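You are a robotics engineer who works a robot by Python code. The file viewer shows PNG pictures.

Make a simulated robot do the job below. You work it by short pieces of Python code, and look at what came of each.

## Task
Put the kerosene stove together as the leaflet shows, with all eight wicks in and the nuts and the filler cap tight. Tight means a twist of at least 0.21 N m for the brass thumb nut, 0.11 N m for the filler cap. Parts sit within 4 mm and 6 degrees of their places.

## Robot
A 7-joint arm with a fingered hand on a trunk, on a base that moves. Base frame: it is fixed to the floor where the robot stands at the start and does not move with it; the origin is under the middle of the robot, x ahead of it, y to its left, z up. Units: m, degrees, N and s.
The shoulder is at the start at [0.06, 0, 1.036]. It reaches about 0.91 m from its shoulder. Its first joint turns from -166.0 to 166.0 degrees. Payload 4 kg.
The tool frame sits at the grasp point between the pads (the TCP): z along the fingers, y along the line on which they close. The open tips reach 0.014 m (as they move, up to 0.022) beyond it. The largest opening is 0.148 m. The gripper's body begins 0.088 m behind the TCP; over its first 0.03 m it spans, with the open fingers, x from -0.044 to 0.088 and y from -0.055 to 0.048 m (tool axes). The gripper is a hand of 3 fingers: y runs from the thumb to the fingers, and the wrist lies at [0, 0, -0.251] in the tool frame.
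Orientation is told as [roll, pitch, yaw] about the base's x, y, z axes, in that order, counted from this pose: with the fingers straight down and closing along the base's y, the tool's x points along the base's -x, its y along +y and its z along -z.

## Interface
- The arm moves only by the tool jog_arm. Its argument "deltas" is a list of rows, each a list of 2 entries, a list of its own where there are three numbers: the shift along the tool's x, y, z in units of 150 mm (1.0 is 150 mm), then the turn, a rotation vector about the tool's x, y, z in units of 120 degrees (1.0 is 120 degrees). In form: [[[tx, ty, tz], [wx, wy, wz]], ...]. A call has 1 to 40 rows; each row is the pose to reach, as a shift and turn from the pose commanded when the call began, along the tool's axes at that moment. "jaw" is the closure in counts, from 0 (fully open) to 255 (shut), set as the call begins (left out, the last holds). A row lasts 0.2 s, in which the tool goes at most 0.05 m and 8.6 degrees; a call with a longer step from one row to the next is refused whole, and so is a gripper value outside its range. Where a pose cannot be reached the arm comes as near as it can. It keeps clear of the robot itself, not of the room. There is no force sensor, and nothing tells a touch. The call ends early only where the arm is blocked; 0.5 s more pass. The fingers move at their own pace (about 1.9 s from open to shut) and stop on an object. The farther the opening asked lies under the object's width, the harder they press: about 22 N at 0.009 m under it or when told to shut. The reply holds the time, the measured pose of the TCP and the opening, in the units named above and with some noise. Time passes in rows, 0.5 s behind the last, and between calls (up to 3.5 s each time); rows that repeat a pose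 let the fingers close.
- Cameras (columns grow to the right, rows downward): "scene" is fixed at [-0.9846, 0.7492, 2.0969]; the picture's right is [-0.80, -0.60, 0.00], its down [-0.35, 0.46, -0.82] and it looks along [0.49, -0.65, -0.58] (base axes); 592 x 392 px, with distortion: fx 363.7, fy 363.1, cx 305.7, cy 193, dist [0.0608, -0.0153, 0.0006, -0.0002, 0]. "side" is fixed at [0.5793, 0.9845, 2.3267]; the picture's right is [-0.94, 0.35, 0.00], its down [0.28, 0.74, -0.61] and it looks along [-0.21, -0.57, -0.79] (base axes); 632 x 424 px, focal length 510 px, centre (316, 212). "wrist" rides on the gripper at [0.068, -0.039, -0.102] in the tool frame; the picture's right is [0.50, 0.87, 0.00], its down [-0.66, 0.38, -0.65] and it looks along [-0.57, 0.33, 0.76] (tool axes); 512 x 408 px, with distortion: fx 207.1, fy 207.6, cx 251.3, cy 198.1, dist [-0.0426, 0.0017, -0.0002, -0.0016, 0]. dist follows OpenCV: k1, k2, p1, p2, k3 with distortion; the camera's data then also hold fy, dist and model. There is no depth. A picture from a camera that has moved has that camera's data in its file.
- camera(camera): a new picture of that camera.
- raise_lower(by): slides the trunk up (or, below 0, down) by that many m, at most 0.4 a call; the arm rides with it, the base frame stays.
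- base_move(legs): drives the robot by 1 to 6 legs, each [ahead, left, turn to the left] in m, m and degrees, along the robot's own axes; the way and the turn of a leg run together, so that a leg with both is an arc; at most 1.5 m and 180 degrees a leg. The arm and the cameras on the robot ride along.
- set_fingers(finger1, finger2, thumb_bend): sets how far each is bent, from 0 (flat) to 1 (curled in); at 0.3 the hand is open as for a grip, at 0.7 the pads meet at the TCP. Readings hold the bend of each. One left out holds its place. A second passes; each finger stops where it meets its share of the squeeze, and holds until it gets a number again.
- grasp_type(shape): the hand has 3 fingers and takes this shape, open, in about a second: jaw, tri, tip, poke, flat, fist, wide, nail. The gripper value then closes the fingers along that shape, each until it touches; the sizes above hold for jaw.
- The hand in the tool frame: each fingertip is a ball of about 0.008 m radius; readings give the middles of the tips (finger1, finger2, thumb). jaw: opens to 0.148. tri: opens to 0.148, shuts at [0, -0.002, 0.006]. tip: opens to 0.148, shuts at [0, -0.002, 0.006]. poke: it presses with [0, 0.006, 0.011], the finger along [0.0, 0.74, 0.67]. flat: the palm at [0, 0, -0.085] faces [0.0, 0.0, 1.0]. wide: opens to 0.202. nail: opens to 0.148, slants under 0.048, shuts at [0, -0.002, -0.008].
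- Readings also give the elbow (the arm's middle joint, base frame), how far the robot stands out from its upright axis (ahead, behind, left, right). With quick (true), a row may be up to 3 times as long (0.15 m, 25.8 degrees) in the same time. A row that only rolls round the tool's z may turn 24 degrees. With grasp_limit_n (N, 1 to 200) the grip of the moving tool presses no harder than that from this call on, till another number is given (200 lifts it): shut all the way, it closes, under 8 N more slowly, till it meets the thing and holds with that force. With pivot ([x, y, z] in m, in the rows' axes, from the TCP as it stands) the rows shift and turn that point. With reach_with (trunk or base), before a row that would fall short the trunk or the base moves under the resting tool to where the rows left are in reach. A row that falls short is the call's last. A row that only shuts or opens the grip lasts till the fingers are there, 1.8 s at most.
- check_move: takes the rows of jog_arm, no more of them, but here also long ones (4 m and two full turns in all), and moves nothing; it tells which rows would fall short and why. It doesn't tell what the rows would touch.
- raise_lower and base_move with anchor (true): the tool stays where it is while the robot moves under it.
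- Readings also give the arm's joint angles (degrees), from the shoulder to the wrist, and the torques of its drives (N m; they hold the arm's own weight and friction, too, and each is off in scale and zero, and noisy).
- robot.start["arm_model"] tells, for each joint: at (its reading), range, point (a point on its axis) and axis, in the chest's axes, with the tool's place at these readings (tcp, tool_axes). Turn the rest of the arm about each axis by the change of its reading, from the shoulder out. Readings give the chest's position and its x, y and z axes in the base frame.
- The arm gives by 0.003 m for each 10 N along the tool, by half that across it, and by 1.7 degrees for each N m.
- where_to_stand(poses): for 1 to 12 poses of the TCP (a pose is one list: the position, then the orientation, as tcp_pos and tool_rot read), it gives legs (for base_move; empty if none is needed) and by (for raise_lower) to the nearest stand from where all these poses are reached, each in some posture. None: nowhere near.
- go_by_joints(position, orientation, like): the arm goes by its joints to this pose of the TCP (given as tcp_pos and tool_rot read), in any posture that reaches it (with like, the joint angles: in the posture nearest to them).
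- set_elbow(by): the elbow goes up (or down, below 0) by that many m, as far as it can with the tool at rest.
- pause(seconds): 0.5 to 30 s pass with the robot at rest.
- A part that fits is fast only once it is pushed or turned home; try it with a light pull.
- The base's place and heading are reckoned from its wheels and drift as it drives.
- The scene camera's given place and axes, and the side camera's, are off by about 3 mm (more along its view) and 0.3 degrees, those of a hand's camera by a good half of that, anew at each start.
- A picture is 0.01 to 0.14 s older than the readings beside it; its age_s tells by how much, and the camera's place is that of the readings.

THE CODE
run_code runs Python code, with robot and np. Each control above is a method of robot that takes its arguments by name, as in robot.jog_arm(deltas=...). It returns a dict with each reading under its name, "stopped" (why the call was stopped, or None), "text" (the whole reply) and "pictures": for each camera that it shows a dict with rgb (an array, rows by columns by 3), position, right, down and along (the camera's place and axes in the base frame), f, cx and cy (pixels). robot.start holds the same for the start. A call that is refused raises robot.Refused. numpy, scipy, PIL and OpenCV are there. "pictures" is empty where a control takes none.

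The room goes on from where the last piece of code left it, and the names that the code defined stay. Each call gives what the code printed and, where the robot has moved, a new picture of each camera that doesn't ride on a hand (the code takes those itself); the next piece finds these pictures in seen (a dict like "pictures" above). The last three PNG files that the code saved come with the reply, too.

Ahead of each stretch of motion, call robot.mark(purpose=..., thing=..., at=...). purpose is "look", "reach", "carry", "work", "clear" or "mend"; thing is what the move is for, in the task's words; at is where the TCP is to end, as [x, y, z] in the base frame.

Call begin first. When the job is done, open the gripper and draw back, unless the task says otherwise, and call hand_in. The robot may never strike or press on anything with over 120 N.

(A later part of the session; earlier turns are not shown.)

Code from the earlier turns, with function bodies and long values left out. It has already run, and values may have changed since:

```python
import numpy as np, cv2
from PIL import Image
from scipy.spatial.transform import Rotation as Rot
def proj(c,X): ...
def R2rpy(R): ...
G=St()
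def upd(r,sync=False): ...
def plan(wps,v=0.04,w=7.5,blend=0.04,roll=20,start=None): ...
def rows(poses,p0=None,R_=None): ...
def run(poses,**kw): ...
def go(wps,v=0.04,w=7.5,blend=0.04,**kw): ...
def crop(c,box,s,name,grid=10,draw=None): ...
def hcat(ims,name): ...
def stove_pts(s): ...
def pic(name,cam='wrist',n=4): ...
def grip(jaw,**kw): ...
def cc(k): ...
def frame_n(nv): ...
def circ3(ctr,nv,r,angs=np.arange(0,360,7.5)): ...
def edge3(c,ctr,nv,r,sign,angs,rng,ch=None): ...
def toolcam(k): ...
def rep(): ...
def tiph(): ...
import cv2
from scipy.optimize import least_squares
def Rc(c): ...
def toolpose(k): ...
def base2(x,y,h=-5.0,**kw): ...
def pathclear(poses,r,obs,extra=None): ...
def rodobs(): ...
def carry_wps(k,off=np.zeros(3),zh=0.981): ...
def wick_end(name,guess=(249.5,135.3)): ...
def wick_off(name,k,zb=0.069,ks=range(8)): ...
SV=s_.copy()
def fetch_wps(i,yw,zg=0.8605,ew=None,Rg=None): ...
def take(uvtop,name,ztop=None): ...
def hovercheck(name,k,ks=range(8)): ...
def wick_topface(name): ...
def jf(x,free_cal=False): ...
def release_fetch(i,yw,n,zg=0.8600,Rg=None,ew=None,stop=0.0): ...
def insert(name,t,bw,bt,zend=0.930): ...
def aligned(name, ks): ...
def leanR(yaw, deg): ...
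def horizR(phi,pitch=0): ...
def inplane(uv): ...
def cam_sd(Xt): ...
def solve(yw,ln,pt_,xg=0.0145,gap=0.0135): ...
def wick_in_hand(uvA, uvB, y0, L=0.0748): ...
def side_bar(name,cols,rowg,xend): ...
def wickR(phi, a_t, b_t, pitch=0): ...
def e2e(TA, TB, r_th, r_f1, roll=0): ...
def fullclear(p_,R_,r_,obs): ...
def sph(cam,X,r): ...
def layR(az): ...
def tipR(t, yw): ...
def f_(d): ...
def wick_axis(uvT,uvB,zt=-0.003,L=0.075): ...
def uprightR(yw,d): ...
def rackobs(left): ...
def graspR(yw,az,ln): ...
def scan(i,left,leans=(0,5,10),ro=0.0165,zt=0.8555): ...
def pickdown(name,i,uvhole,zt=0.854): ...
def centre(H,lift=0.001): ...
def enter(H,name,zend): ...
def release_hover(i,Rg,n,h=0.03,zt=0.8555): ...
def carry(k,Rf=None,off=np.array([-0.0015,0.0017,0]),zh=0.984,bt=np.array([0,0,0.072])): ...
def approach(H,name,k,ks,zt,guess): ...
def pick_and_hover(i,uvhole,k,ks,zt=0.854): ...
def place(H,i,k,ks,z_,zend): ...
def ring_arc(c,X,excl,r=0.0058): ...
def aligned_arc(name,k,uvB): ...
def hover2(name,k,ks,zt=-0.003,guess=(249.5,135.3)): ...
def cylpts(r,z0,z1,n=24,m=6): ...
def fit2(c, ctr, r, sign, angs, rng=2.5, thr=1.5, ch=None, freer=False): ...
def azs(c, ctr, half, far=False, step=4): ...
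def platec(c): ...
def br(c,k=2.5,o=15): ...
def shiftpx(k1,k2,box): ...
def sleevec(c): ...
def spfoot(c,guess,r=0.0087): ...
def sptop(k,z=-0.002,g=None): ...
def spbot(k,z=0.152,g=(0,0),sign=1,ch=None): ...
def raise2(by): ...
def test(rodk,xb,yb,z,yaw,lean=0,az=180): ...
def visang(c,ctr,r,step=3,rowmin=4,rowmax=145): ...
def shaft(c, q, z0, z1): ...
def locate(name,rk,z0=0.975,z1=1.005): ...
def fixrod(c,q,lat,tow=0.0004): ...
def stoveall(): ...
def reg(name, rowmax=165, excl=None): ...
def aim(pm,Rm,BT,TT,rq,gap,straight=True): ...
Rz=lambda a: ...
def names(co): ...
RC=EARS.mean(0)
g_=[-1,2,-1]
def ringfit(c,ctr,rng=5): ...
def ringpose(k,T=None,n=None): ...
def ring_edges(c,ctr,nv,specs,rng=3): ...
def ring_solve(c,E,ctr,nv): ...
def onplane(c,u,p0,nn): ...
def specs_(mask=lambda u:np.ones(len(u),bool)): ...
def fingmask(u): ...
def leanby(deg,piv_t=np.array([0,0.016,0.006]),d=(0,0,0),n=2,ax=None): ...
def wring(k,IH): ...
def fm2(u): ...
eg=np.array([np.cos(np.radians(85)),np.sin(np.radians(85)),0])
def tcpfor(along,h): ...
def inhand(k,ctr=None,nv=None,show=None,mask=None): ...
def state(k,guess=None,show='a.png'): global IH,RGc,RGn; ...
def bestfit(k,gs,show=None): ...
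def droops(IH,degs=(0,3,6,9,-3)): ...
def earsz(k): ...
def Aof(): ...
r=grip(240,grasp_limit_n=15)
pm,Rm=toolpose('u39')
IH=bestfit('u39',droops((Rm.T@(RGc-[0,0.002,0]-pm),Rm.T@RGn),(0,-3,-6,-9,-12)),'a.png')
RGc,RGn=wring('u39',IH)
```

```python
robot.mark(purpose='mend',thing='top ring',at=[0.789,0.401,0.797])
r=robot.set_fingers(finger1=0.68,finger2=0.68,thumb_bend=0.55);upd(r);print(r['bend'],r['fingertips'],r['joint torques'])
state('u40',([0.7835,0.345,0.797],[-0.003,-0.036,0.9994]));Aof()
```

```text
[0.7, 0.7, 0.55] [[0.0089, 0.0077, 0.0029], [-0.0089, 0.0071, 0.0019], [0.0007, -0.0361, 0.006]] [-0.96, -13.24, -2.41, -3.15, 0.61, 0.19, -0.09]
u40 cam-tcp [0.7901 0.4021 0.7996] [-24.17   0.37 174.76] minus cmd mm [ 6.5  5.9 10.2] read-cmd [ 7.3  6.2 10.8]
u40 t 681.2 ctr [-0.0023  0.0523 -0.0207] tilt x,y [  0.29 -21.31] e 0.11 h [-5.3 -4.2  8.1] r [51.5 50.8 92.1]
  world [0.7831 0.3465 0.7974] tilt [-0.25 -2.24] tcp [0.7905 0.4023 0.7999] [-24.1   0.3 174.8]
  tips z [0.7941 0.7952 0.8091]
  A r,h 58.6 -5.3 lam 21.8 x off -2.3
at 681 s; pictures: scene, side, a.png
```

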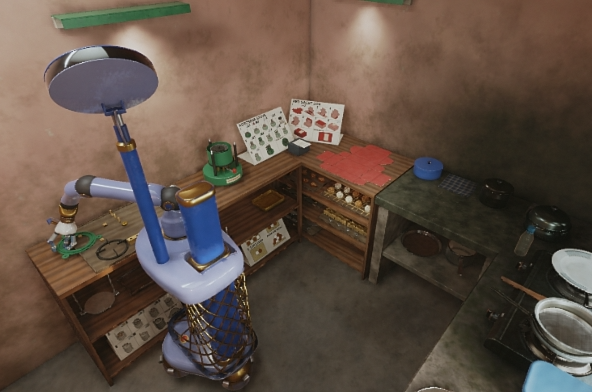

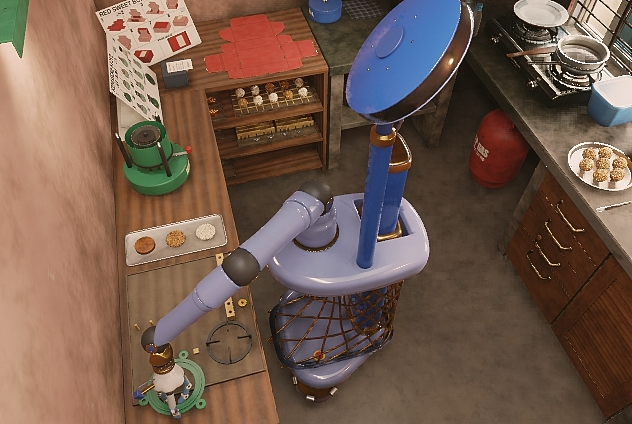

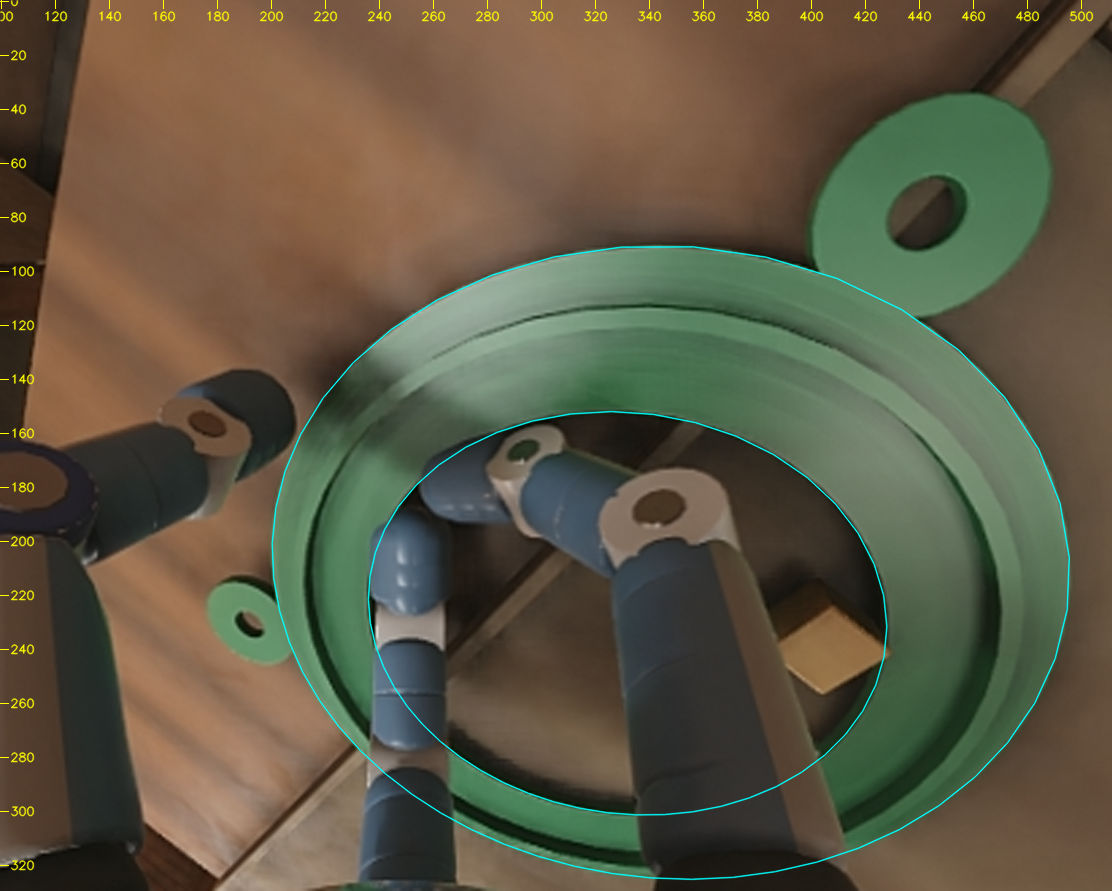

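```python
r=run(leanby(13,piv_t=np.array([0,0.0074,0.0024]),d=0.0035*eg+[-0.002,0,-0.0065],n=3));print(r['bend'],r['fingertips'],r['joint torques'])
state('u41');Aof()
def thumbline():
    for rt in [0.036,0.03,0.026,0.022,0.018]:
        a=np.array([0,-rt,0.006])-IH[0];h=a@IH[1];print('   thumb',rt,round(np.linalg.norm(a-h*IH[1])*1e3,1),round(h*1e3,1))
thumbline()
```

```text
[0.7, 0.69, 0.55] [[0.0073, 0.0046, 0.0049], [-0.0084, 0.004, 0.0049], [0.0007, -0.0361, 0.006]] [-1.77, -11.5, -1.06, -2.59, 0.44, 0.25, -0.1]
u41 cam-tcp [0.7874 0.4047 0.7956] [-37.22   0.4  175.06] minus cmd mm [ 5.6  6.3 11.6] read-cmd [ 6.1  4.7 11.5]
u41 t 682.8 ctr [ 0.0009  0.0422 -0.0343] tilt x,y [  0.46 -32.73] e 0.12 h [-10.7 -10.5  11.6] r [53.6 54.5 87.3]
  world [0.7838 0.3497 0.7974] tilt [-0.2  -2.36] tcp [0.7876 0.4039 0.7956] [-37.2   0.4 175. ]
  tips z [0.7889 0.7892 0.8126]
  A r,h 57.7 -9.0 lam 34.8 x off 0.9
   thumb 0.036 87.2 11.5
   thumb 0.03 82.3 8.1
   thumb 0.026 79.0 5.8
   thumb 0.022 75.7 3.5
   thumb 0.018 72.4 1.3
at 683 s; pictures: scene, side, a.png
```

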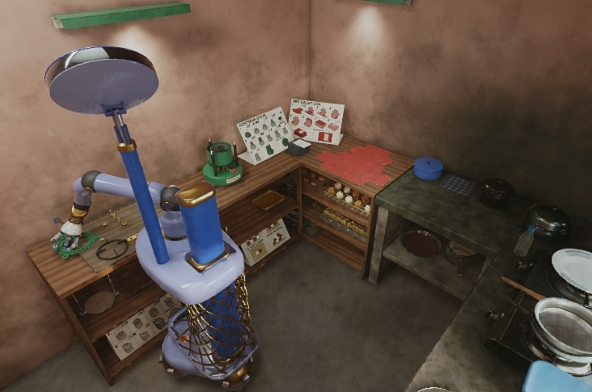

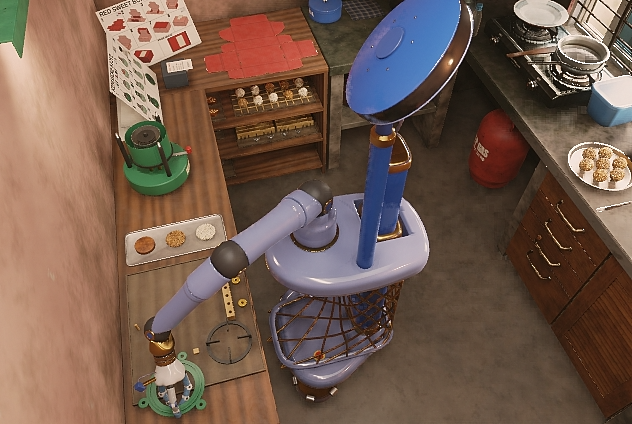

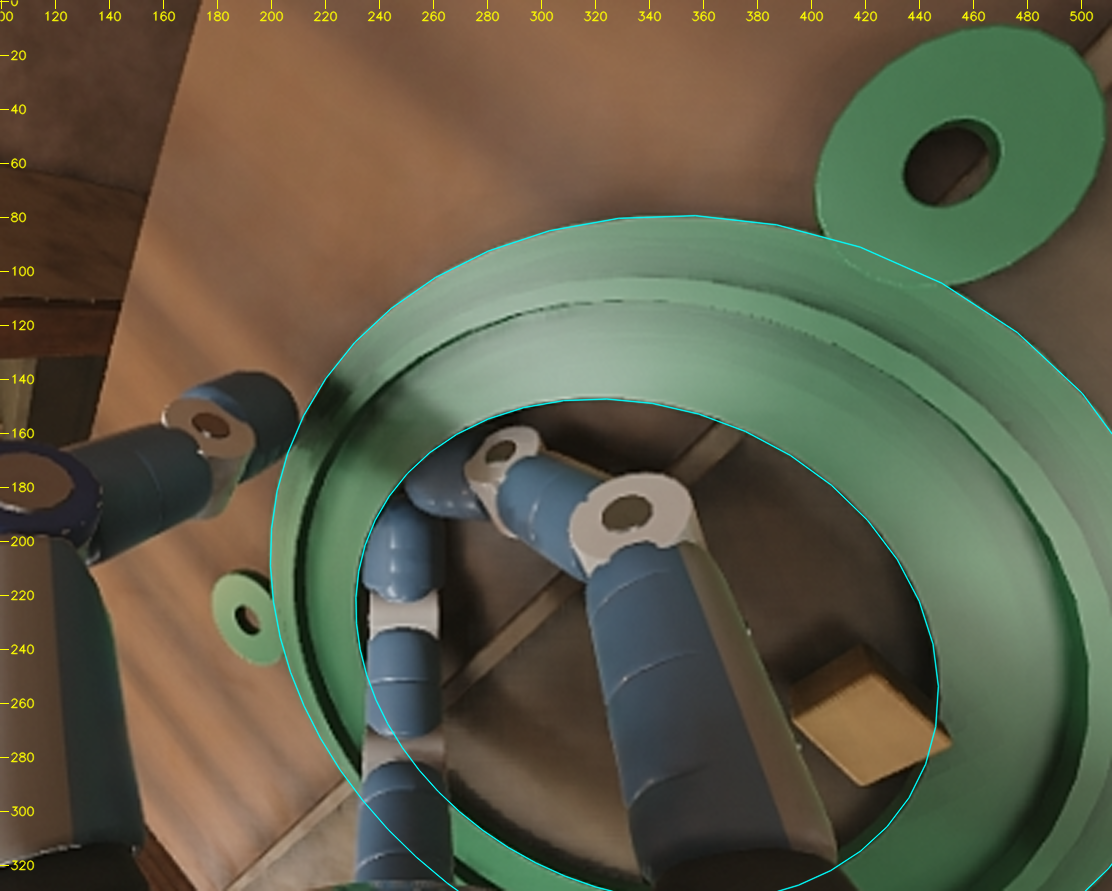

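```python
r=robot.set_fingers(thumb_bend=0.655);upd(r);print(r['bend'],r['fingertips'],r['joint torques'])
pic('u42');IH=bestfit('u42',droops(IH,(0,-3,-6,-9,-12,-16)),'a.png');RGc,RGn=wring('u42',IH);Aof();earsz('u42')
```

```text
[0.68, 0.69, 0.64] [[0.0092, 0.0064, 0.0043], [-0.0081, 0.0059, 0.0051], [0.0002, -0.0232, 0.0084]] [-0.14, -10.02, -1.87, -1.76, -0.28, -0.09, -0.11]
u42 cam-tcp [0.7875 0.4053 0.7975] [-37.51   0.45 175.08] minus cmd mm [ 5.7  6.9 13.5] read-cmd [ 5.5  6.1 14.1]
u42 t 684.1 ctr [ 0.0021  0.0455 -0.0352] tilt x,y [  0.47 -33.63] e 0.12 h [-8.9 -9.4  5. ] r [55.3 56.7 81.3]
  world [0.7845 0.3474 0.798 ] tilt [-0.14 -1.55] tcp [0.7874 0.4049 0.7978] [-37.5   0.5 175. ]
  A r,h 61.1 -6.6 lam 35.9 x off 2.1
  far ear bottom z 0.7911
at 684 s; pictures: scene, side, a.png
```

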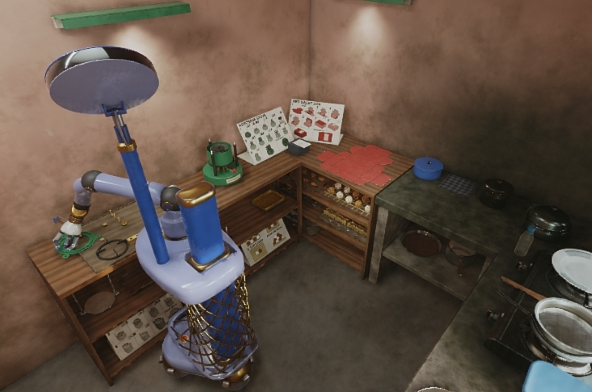

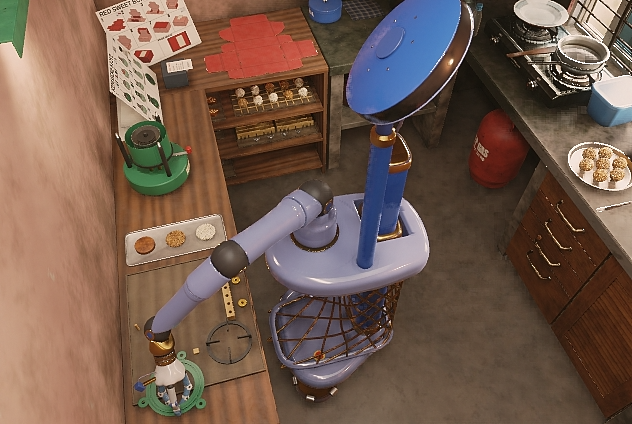

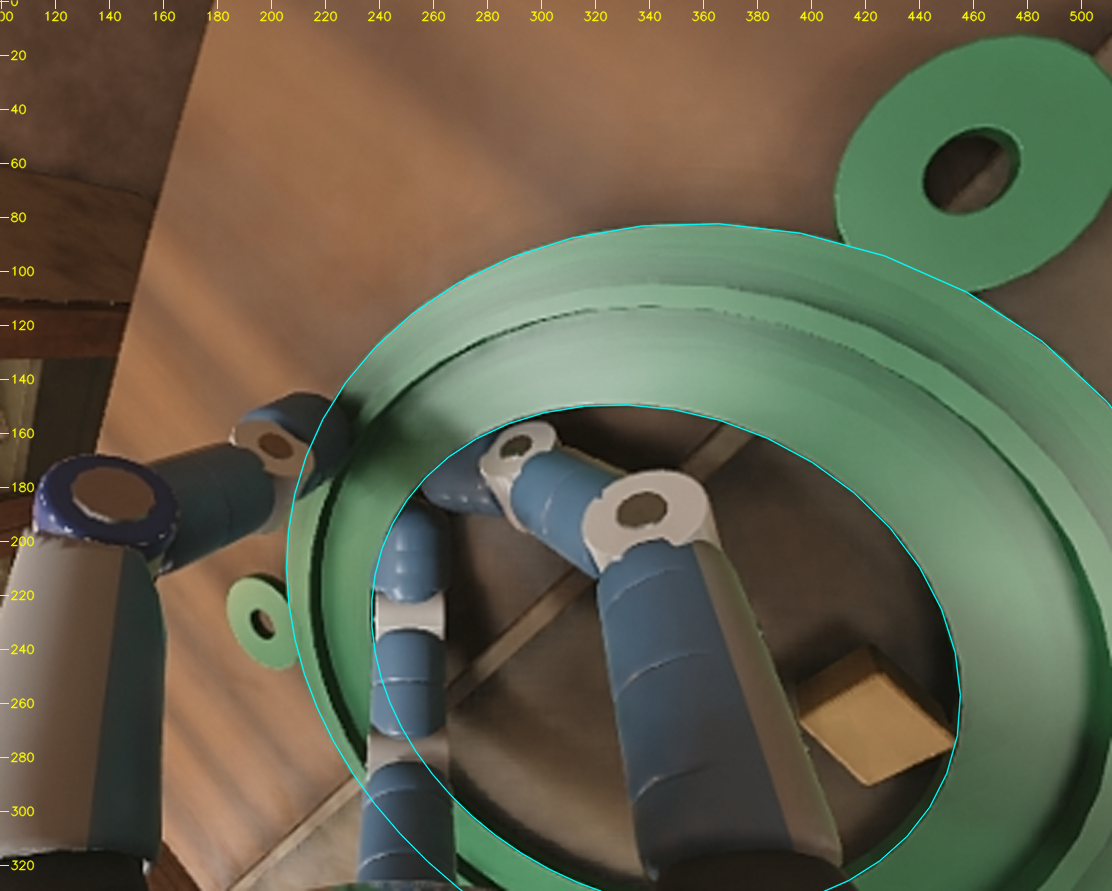

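```python
robot.mark(purpose='carry',thing='top ring',at=[0.787,0.403,0.816])
r=run([(G.p+[0,-0.0005,0.006],G.R),(G.p+[0,-0.001,0.014],G.R),(G.p+[0,-0.001,0.022],G.R)]);print(r['bend'],r['fingertips'],r['joint torques'])
pic('u43');IH=bestfit('u43',droops(IH,(0,3,6,9,-3)),'a.png');RGc,RGn=wring('u43',IH);Aof();earsz('u43')
```

```text
[0.67, 0.66, 0.65] [[0.0093, 0.0126, 0.0058], [-0.0099, 0.0106, 0.007], [0.0002, -0.0189, 0.007]] [-0.18, -13.02, -1.91, -3.79, 0.57, 0.4, -0.09]
u43 cam-tcp [0.7868 0.4045 0.8162] [-37.41   0.09 174.94] minus cmd mm [ 5.   7.  10.1] read-cmd [ 6.2  6.5 10.8]
u43 t 685.2 ctr [-0.0008  0.0546 -0.0301] tilt x,y [  2.02 -28.6 ] e 0.12 h [ -9.8 -10.5   4.6] r [55.3 57.3 82.2]
  world [0.7812 0.3429 0.8073] tilt [ 1.27 -7.45] tcp [0.7874 0.4042 0.8165] [-37.3   0.1 174.9]
  A r,h 65.3 -4.0 lam 29.9 x off -0.8
  far ear bottom z 0.7906
at 685 s; pictures: scene, side, a.png
```

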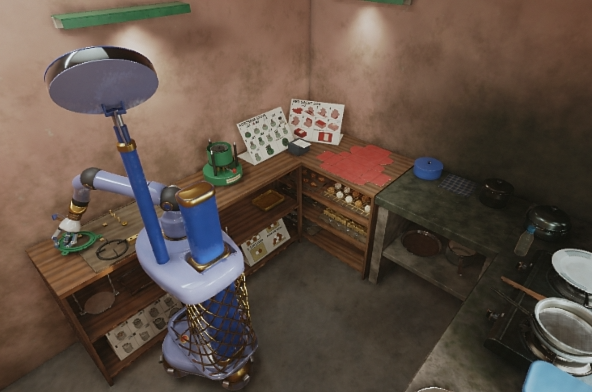

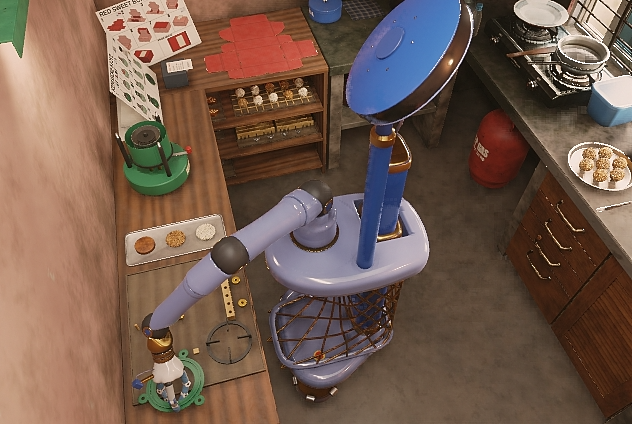

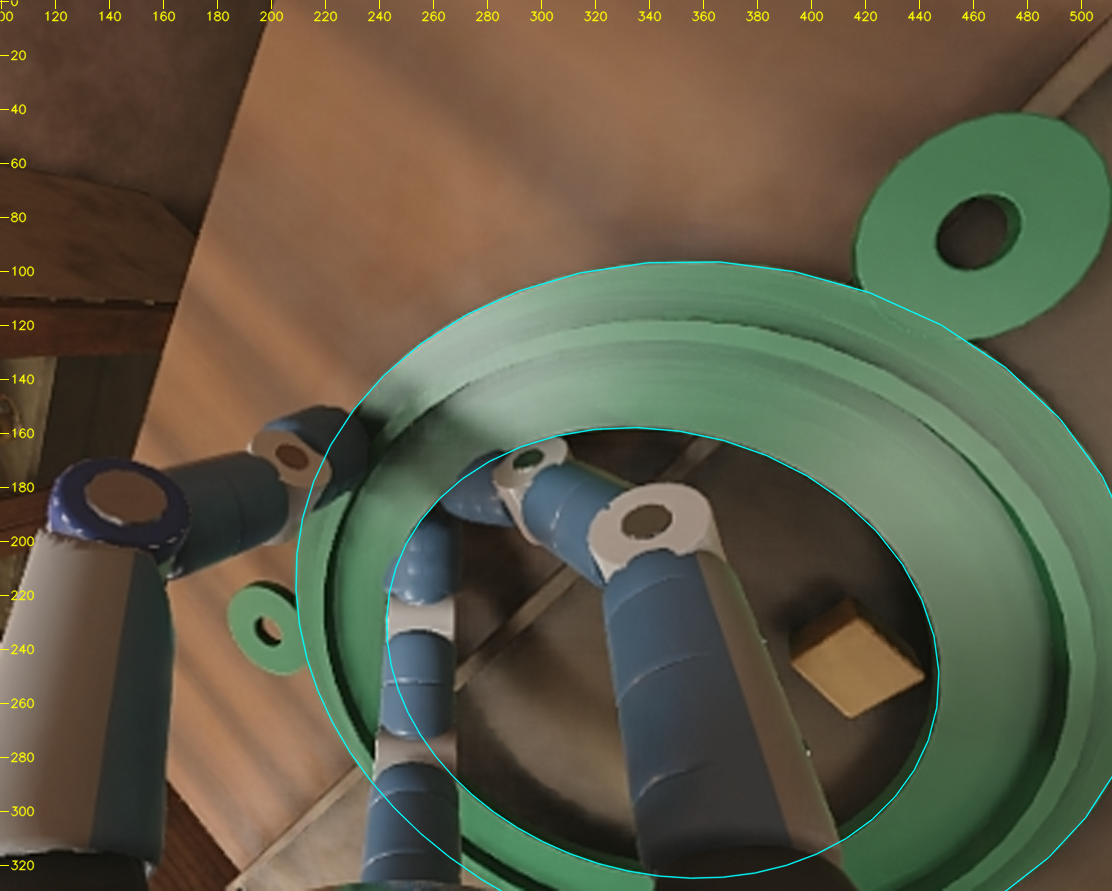

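```python
robot.mark(purpose='carry',thing='top ring',at=[0.787,0.402,0.836])
r=run(leanby(2,piv_t=np.array([0,0.011,0.006]),d=(0,-0.001,0.02),n=3));print(r['bend'],r['fingertips'],r['joint torques'])
pic('u44');IH=bestfit('u44',droops(IH,(0,3,6,9,-3)),'a.png');RGc,RGn=wring('u44',IH);Aof();earsz('u44')
```

```text
[0.67, 0.67, 0.65] [[0.0093, 0.0126, 0.0058], [-0.0104, 0.0105, 0.0065], [0.0002, -0.0189, 0.007]] [-0.27, -12.78, -2.06, -3.82, 0.6, 0.44, -0.04]
u44 cam-tcp [0.7873 0.4026 0.8369] [-39.19   0.32 175.07] minus cmd mm [ 5.6  6.6 10.7] read-cmd [ 5.5  6.3 10.6]
u44 t 686.3 ctr [-0.0007  0.0538 -0.0299] tilt x,y [  2.4  -28.63] e 0.14 h [ -9.9 -10.3   4.4] r [54.6 56.5 81.4]
  world [0.7813 0.3421 0.8261] tilt [ 1.34 -9.24] tcp [0.7873 0.4024 0.8369] [-39.1   0.3 175. ]
  A r,h 64.6 -4.1 lam 30.0 x off -0.7
  far ear bottom z 0.8061
at 686 s; pictures: scene, side, a.png
```

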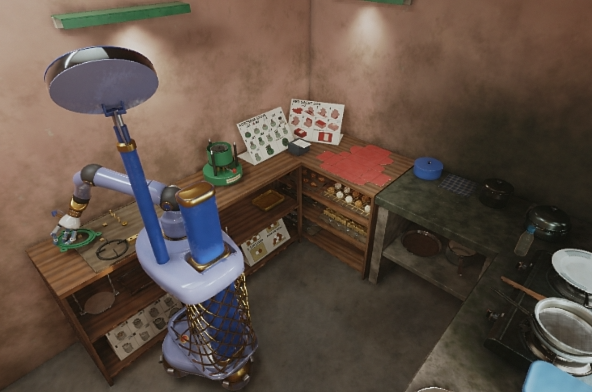

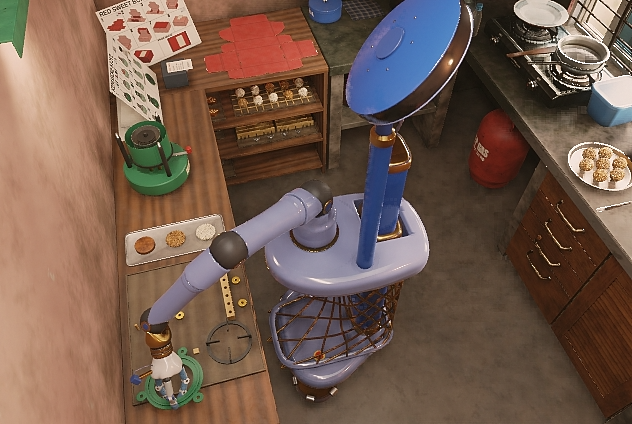

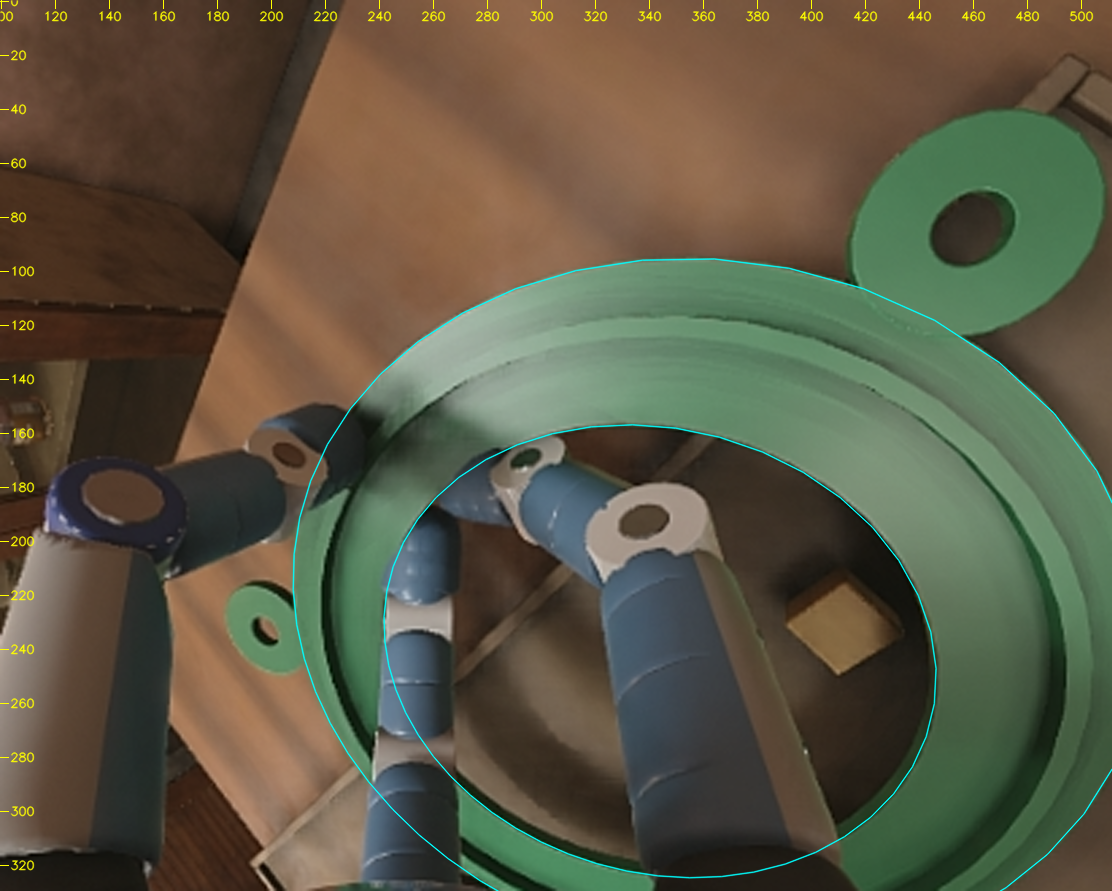

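```python
r=robot.pause(seconds=2.0);upd(r);print(r['bend'],r['fingertips'])
pic('u45');IH=inhand('u45');RGc,RGn=wring('u45',IH);Aof();earsz('u45')
c=toolcam('u45')
crop(br(c,1.6,10),(400,30,512,140),8,'a.png',grid=10);crop(br(c,1.6,10),(170,200,230,260),14,'b.png',grid=10)
print(SV,RC)
```

```text
[0.67, 0.67, 0.65] [[0.0093, 0.0126, 0.0058], [-0.0104, 0.0105, 0.0065], [0.0002, -0.0189, 0.007]]
u45 cam-tcp [0.7874 0.4025 0.8368] [-39.19   0.33 175.08] minus cmd mm [ 5.7  6.5 10.6] read-cmd [ 5.6  6.2 10.5]
u45 t 688.3 ctr [-0.0006  0.0539 -0.0298] tilt x,y [  2.46 -28.61] e 0.16 h [ -9.8 -10.2   4.5] r [54.5 56.5 81.4]
  world [0.7815 0.342  0.8259] tilt [ 1.4  -9.27] tcp [0.7874 0.4023 0.8368] [-39.1   0.3 175. ]
  A r,h 64.6 -4.1 lam 30.0 x off -0.6
  far ear bottom z 0.8059
[  0.6829  -0.5401  -6.3611   0.043    0.9048   0.0976   1.0272   0.1028 -60.6      0.8673] [0.773  0.2552 0.805 ]
at 688 s; pictures: scene, side, a.png, b.png
```

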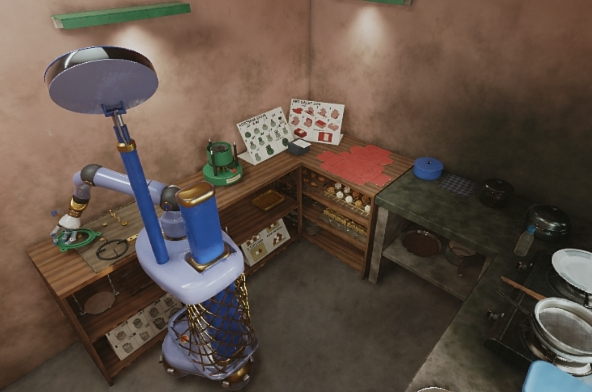

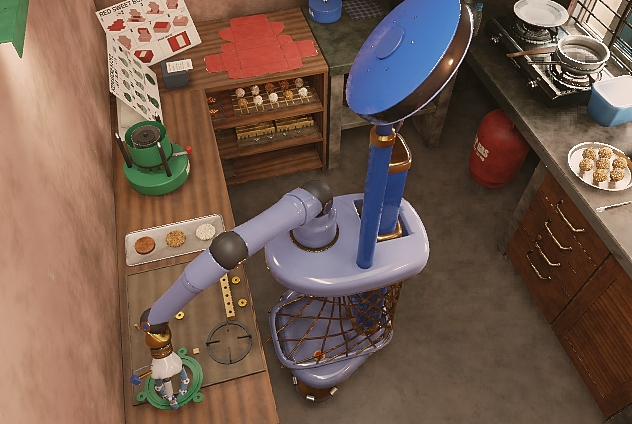

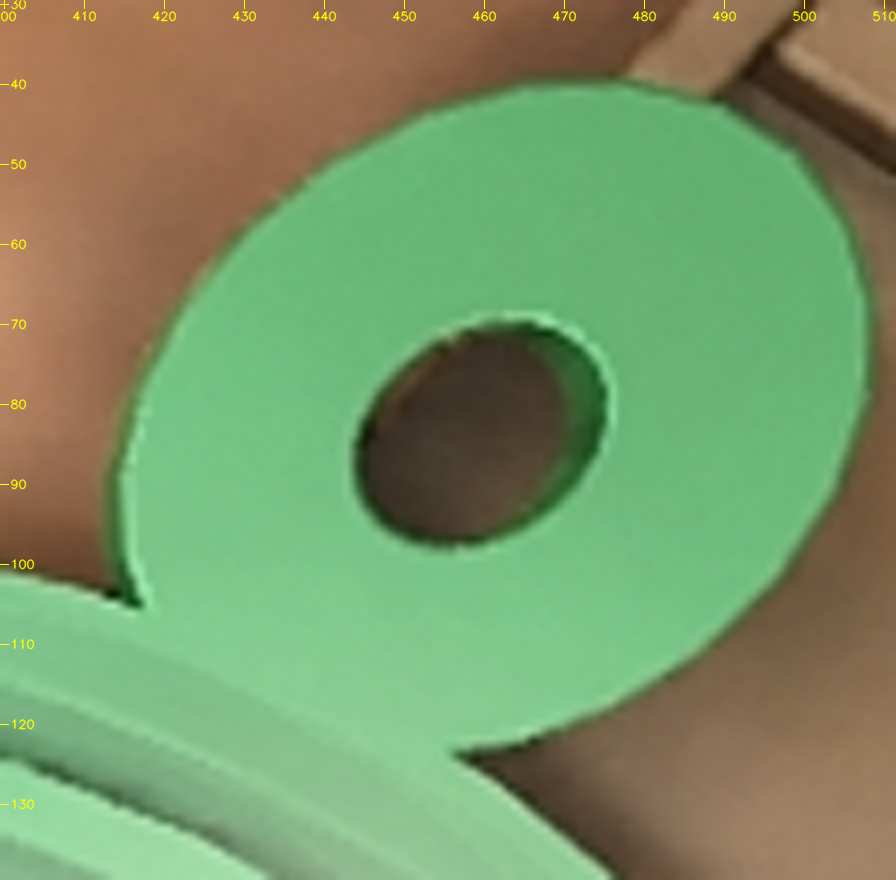

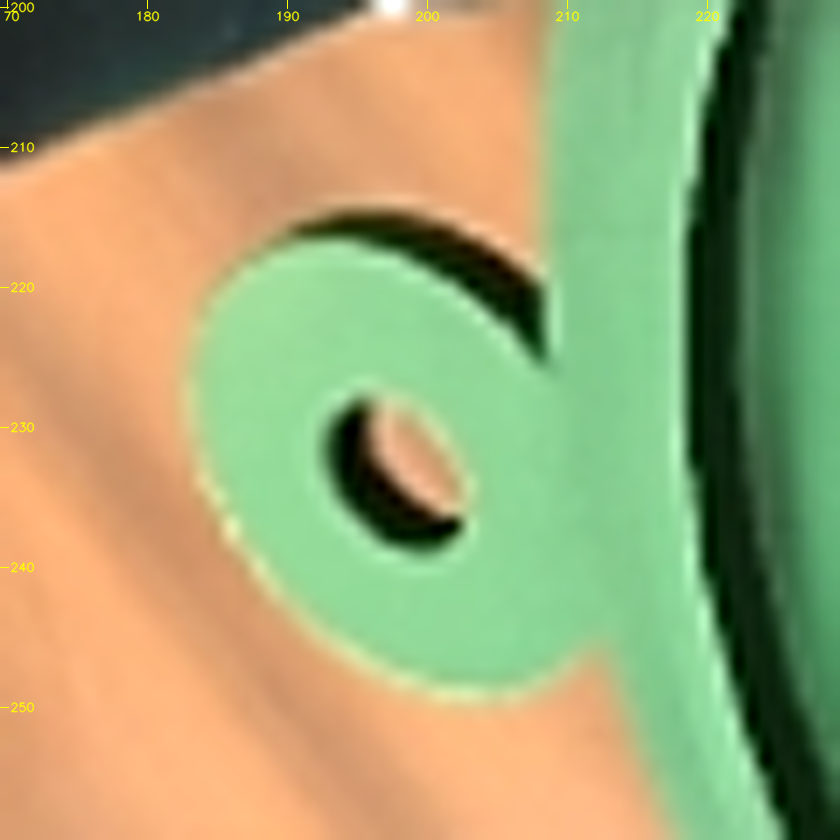

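```python
def ringframe(k,IH,pxB=None,pxL=None,F0=None):
    # ring frame in the tool: origin top centre, z up, x to ear B
    c=toolcam(k);ctr,nv=IH;out=[]
    for j,px in enumerate([pxB,pxL]):
        if px is not None: X=onplane(c,px,ctr,nv)[0]
        else: X=ctr+F0@(0.0976*np.array([np.cos(j*2*np.pi/3),np.sin(j*2*np.pi/3),0]))
        for it in range(3):
            A_=np.arange(0,360,10.);u,g=edge3(c,X,nv,0.0047,1,A_,3 if it==0 else 1.5,g_);u2,g2=edge3(c,X,nv,0.0146,-1,A_,3 if it==0 else 1.5,g_)
            P1=onplane(c,u[g>3],ctr,nv);P2=onplane(c,u2[(g2>8)&(u2[:,0]<509)],ctr,nv);F=frame_n(nv)
            s=least_squares(lambda y:np.r_[(np.linalg.norm(P1-X-F@np.r_[y[:2],0],axis=1)-y[2])/2e-4,(np.linalg.norm(P2-X-F@np.r_[y[:2],0],axis=1)-y[3])/2e-4],[0,0,0.0047,0.0146],loss='cauchy',x_scale=1e-3)
            X=X+F@np.r_[s.x[:2],0]
        out.append(X);print('  ear',j,'px',proj(c,X)[0].round(1),'R',np.linalg.norm(X-ctr).round(4),'radii',s.x[2:].round(4))
    a=(out[0]-ctr)/np.linalg.norm(out[0]-ctr);b=(out[1]-ctr)/np.linalg.norm(out[1]-ctr)
    b2=Rot.from_rotvec(-nv*2*np.pi/3).apply(b);print('  ear angle',np.degrees(np.arccos(a@b)).round(2))
    x=a+b2;x-=nv*(x@nv);x/=np.linalg.norm(x)
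    return np.c_[x,np.cross(nv,x),nv],out
RF,EH=ringframe('u45',IH,(459.7,83.7),(197.8,233))
def toolfor(C,yaw,tilt=0):
    Rw=Rz(yaw)
    if tilt:
        e=Rw@RF.T@np.array([0,-1,0]);e[2]=0;e/=np.linalg.norm(e);Rw=Rot.from_rotvec(np.array([e[1],-e[0],0])*np.radians(tilt)).as_matrix()@Rw
    Rt=Rw@RF.T;return np.array(C)-Rt@IH[0],Rt
pm,Rm=toolpose('u45');off=pm-G.p;ROF=Rm@G.R.T
print('ear B az now',np.degrees(np.arctan2(*(Rm@RF[:,0])[1::-1])))
bx,by,_=G.last['robot x, y, heading'];BX,BY=0.160,-0.24
p1,R1=toolfor([SV[0]+bx-BX,SV[1]+by-BY,1.085],SV[2],7);print(p1,R2rpy(R1))
w=[(G.p+[-0.005,-0.005,0.05],G.R),(np.array([0.72,0.15,1.03]),G.R),(p1-[0.004,0.003,0.004],ROF.T@R1)]
w[1]=(w[1][0],(Rot.from_matrix(G.R)*Rot.from_rotvec(0.5*(Rot.from_matrix(G.R).inv()*Rot.from_matrix(w[2][1])).as_rotvec())).as_matrix())
P_=plan(w,v=[0.025,0.04,0.04],blend=0.06);print(len(P_),robot.check_move(deltas=rows(P_))['text'])
```

```text
ear 0 px [459.   84.1] R 0.0974 radii [0.0048 0.015 ]
  ear 1 px [197.8 233.4] R 0.0977 radii [0.0046 0.0148]
  ear angle 120.12
ear B az now 6.754495358437115
[ 0.7268 -0.1574  1.0936] [-36.9896   2.2715 161.8305]
19 every row is in reach
fingertips at the last pose, as now bent (base frame): [[0.728, -0.165, 1.084], [0.711, -0.157, 1.083], [0.727, -0.138, 1.101]]
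at 688 s; pictures: scene, side
```

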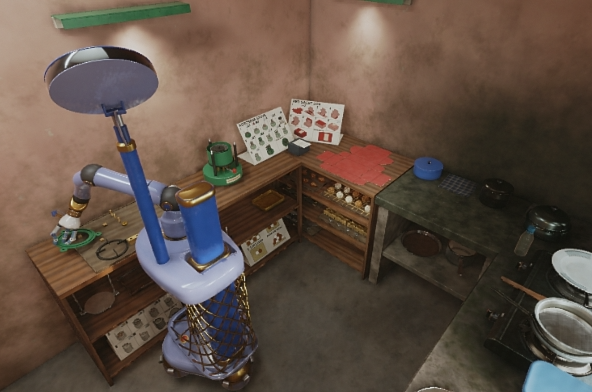

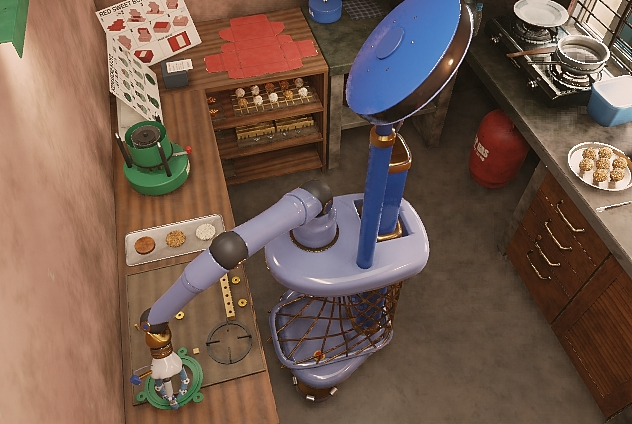

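```python
robot.mark(purpose='carry',thing='top ring',at=[0.702,-0.483,1.094])
r=run(P_);print(r['bend'],r['fingertips'],r['joint angles'])
pic('u46');IH=inhand('u46');wring('u46',IH);Aof()
if abs(np.degrees(np.arcsin(-IH[1][1]))-30)<2:
    r=base2(BX,BY,-5.5);print(r['bend'],r['fingertips'],r['joint angles'])
    pic('u47');IH=inhand('u47');wring('u47',IH);Aof()
    P3=stove_pts(SV)
    crop(cc('u47'),(0,0,512,408),2.5,'a.png',grid=20,draw=[(P3[k],(255,0,0)) for k in P3] if isinstance(P3,dict) else [(x,(255,0,0)) for x in P3])
```

```text
[0.67, 0.67, 0.65] [[0.0093, 0.0126, 0.0058], [-0.0104, 0.0105, 0.0065], [0.0002, -0.0189, 0.007]] [12.8, 50.2, -45.3, 68.3, 62.0, 99.5, 44.1]
u46 cam-tcp [ 0.7202 -0.156   1.096 ] [-36.97   2.28 162.25] minus cmd mm [-2.6  4.4  6.4] read-cmd [-2.4  3.9  5. ]
u46 t 692.6 ctr [-0.0001  0.0542 -0.0287] tilt x,y [  2.28 -27.62] e 0.15 h [ -9.8 -10.2   4. ] r [54.  56.2 81.3]
  world [ 0.702  -0.2141  1.0857] tilt [-2.45 -7.67] tcp [ 0.7203 -0.1563  1.0953] [-36.9   2.3 162.2]
  A r,h 64.3 -4.3 lam 28.8 x off -0.1
base [0.1587, -0.2345, -5.2] read-cmd [-2.  -1.6  6.2] [-36.9, 2.4, 162.0] None
[0.67, 0.67, 0.65] [[0.0093, 0.0126, 0.0058], [-0.0104, 0.0105, 0.0065], [0.0002, -0.0189, 0.007]] [12.7, 50.1, -45.3, 68.5, 62.0, 99.3, 44.0]
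u47 cam-tcp [ 0.6949 -0.4825  1.0966] [-36.91   2.42 161.99] minus cmd mm [-2.6 -0.8  6.9] read-cmd [-2.  -1.6  6.2]
u47 t 695.3 ctr [-0.0004  0.0542 -0.0285] tilt x,y [  2.01 -27.65] e 0.15 h [-9.6 -9.9  4.2] r [54.  56.  81.2]
  world [ 0.6765 -0.5403  1.0864] tilt [-2.83 -7.49] tcp [ 0.6952 -0.4828  1.0962] [-36.9   2.4 162. ]
  A r,h 64.1 -4.0 lam 28.9 x off -0.4
at 695 s; pictures: scene, side, a.png
```

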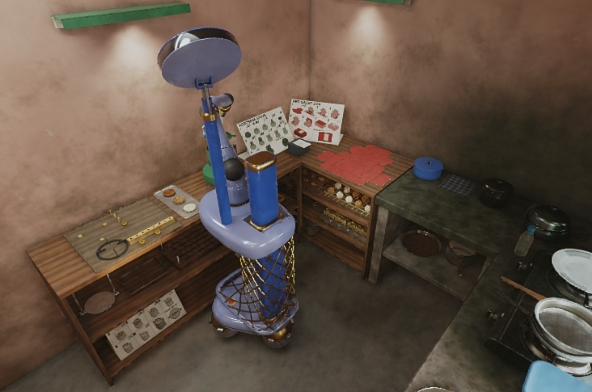

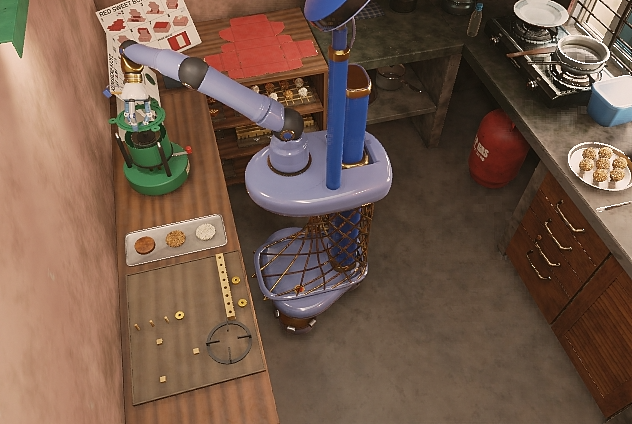

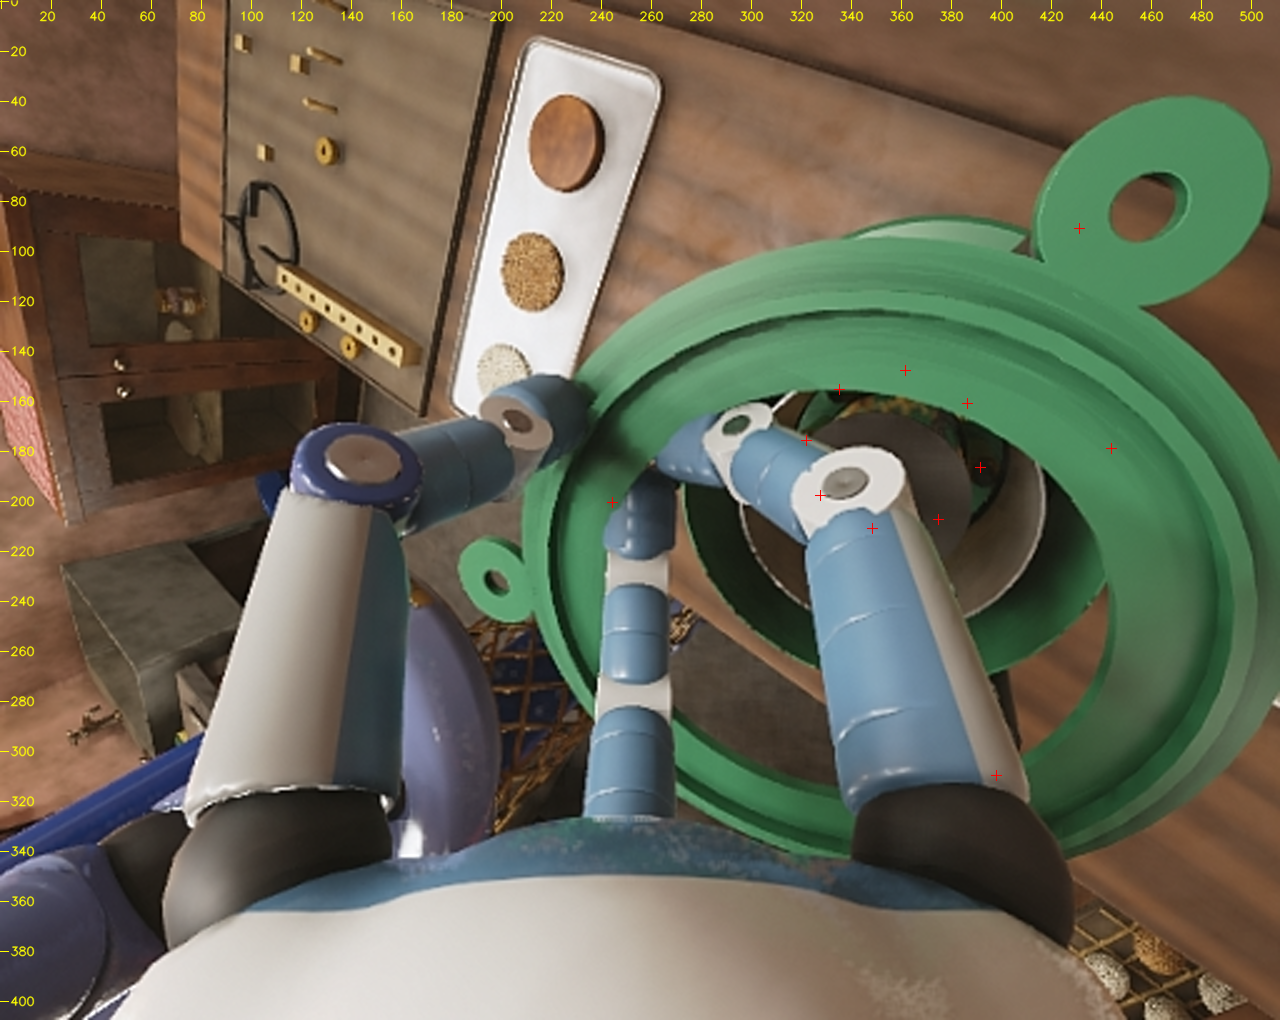

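```python
from matplotlib.path import Path as _P
```

```text
Traceback (most recent call last):
  File "code317", line 1, in <module>
    from matplotlib.path import Path as _P
ModuleNotFoundError: No module named 'matplotlib'
at 695 s; pictures: none, as the robot has not moved
```

```python
def vismask(k,u):
    # pixels seen through the ring's opening and not behind the fingers
    c=toolcam(k);X=onplane(c,u,IH[0]-0.002*IH[1],IH[1]);m=np.linalg.norm(X-IH[0],axis=1)<0.0545
    poly1=np.array([(255,175),(280,156),(305,156),(325,172),(362,174),(368,200),(420,330),(330,330),(316,222),(285,205),(274,200),(274,330),(230,330)],np.float32)
    return m&np.array([cv2.pointPolygonTest(poly1,(float(a),float(b)),False)<0 for a,b in u])
def stovefit(k,S0,show='a.png'):
    c=cc(k);A_=np.arange(0,360,2.);S0=np.r_[S0[:2],0.9962]
    for rg in (6,2.5):
        u=proj(c,circ3(S0,np.array([0,0,1.]),0.0527,A_));A2=A_[vismask(k,u)]
        s=fit2(c,S0,0.05275,'ridge',A2,rng=rg,thr=8);S0=s[0]
    s2=fit2(c,S0,0.05275,'ridge',A2,rng=2,thr=8,freer=True)
    print('  sleeve',s[:4],'free',s2[:4],'az',A2[[0,-1]],len(A2))
    ctr=S0[:2]+[0.0004,0.0009]
    if show:
        im=crop(br(c,1.5,5),(250,130,470,300),5,None,grid=10,draw=[(circ3(S0,np.array([0,0,1.]),0.0527),),(circ3(np.r_[ctr,1.001],np.array([0,0,1.]),0.0763),(255,0,255))])
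        for q in s[4]: cv2.circle(im,tuple(int(a) for a in ((q-(250,130)+.5)*5)),2,(255,0,0),-1)
        Image.fromarray(im).save(show)
    return ctr,s2
SC,_=stovefit('u47',SV[:2])
```

```text
sleeve (array([ 0.6813, -0.5425,  0.9962]), np.float64(0.052750033118365174), 50, np.float64(0.15)) free (array([ 0.682 , -0.542 ,  0.9962]), np.float64(0.05328811965243155), 50, np.float64(0.02)) az [132. 304.] 50
at 695 s; pictures: a.png
```

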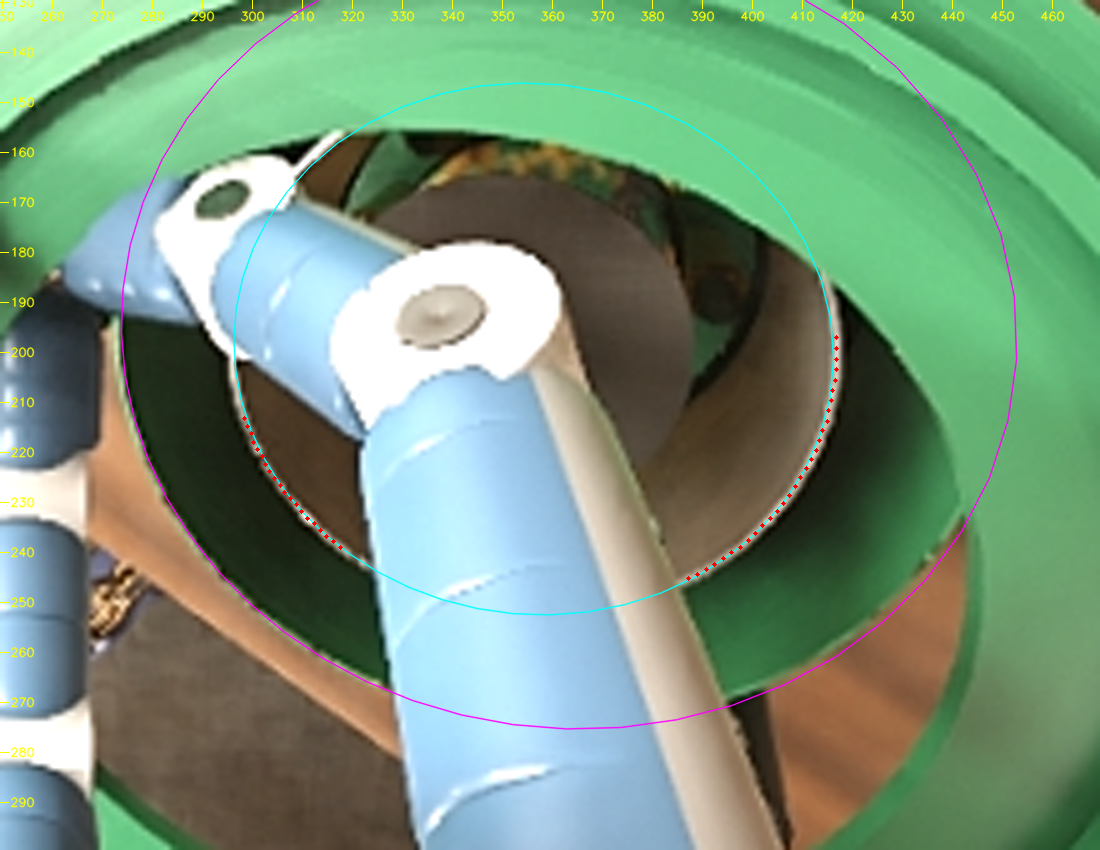

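```python
RF,EH=ringframe('u47',IH,F0=RF)
pm,Rm=toolpose('u47');pm=pm+[0,0,-0.0017];off=pm-G.p;ROF=Rm@G.R.T
SC=np.array([0.6832,-0.5411])
p1,R1=toolfor(np.r_[SC,1.0395],SV[2]);print(p1,R2rpy(R1))
pmid,Rmid=toolfor(np.r_[SC,1.06],SV[2],1.5)
robot.mark(purpose='carry',thing='top ring',at=p1.round(3).tolist())
r=go([(pmid-off,ROF.T@Rmid),(p1-off,ROF.T@R1)],v=[0.015,0.01],w=4,blend=0.01);print(r['bend'],r['fingertips'])
pic('u48');IH=inhand('u48');wring('u48',IH);RF,EH=ringframe('u48',IH,F0=RF)
SC,s2=stovefit('u48',SC,show=None)
SV2=SV.copy();SV2[:2]=SC;P3=stove_pts(SV2)
crop(cc('u48'),(0,0,512,408),2.5,'a.png',grid=20,draw=[(P3[k],(255,0,0)) for k in ['rodB','rodL','rodR']])
hcat([crop(br(cc('u48'),1.5,5),(420,50,500,130),8,None,grid=10,draw=[(P3['rodB'],(255,0,0))]),crop(br(cc('u48'),1.5,5),(175,200,230,255),11.6,None,grid=10,draw=[(P3['rodL'],(255,0,0))])],'b.png')
```

```text
ear 0 px [455.   83.7] R 0.0969 radii [0.0046 0.0149]
  ear 1 px [198.8 232.1] R 0.0976 radii [0.0046 0.0149]
  ear angle 119.67
[ 0.7025 -0.483   1.0407] [-28.8736   2.0114 161.9962]
[0.67, 0.66, 0.65] [[0.0093, 0.0126, 0.0058], [-0.0104, 0.0105, 0.0065], [0.0002, -0.0189, 0.007]]
u48 cam-tcp [ 0.7025 -0.4821  1.0465] [-29.18   2.03 162.04] minus cmd mm [-2.2 -0.3 10.7] read-cmd [-1.6 -0.   7.9]
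u48 t 697.5 ctr [-0.0004  0.0545 -0.0279] tilt x,y [  1.81 -27.15] e 0.16 h [-9.5 -9.8  4. ] r [53.8 55.9 81.2]
  world [ 0.6837 -0.5401  1.043 ] tilt [-0.56 -0.71] tcp [ 0.7029 -0.4819  1.0452] [-29.1   2.1 162. ]
  ear 0 px [456.   83.6] R 0.0969 radii [0.0044 0.015 ]
  ear 1 px [198.6 232. ] R 0.0974 radii [0.0046 0.015 ]
  ear angle 119.61
  sleeve (array([ 0.6817, -0.5422,  0.9962]), np.float64(0.05275006114854562), 71, np.float64(0.27)) free (array([ 0.6821, -0.5415,  0.9962]), np.float64(0.053336073906581995), 71, np.float64(0.06)) az [126. 330.] 71
at 698 s; pictures: scene, side, a.png, b.png
```

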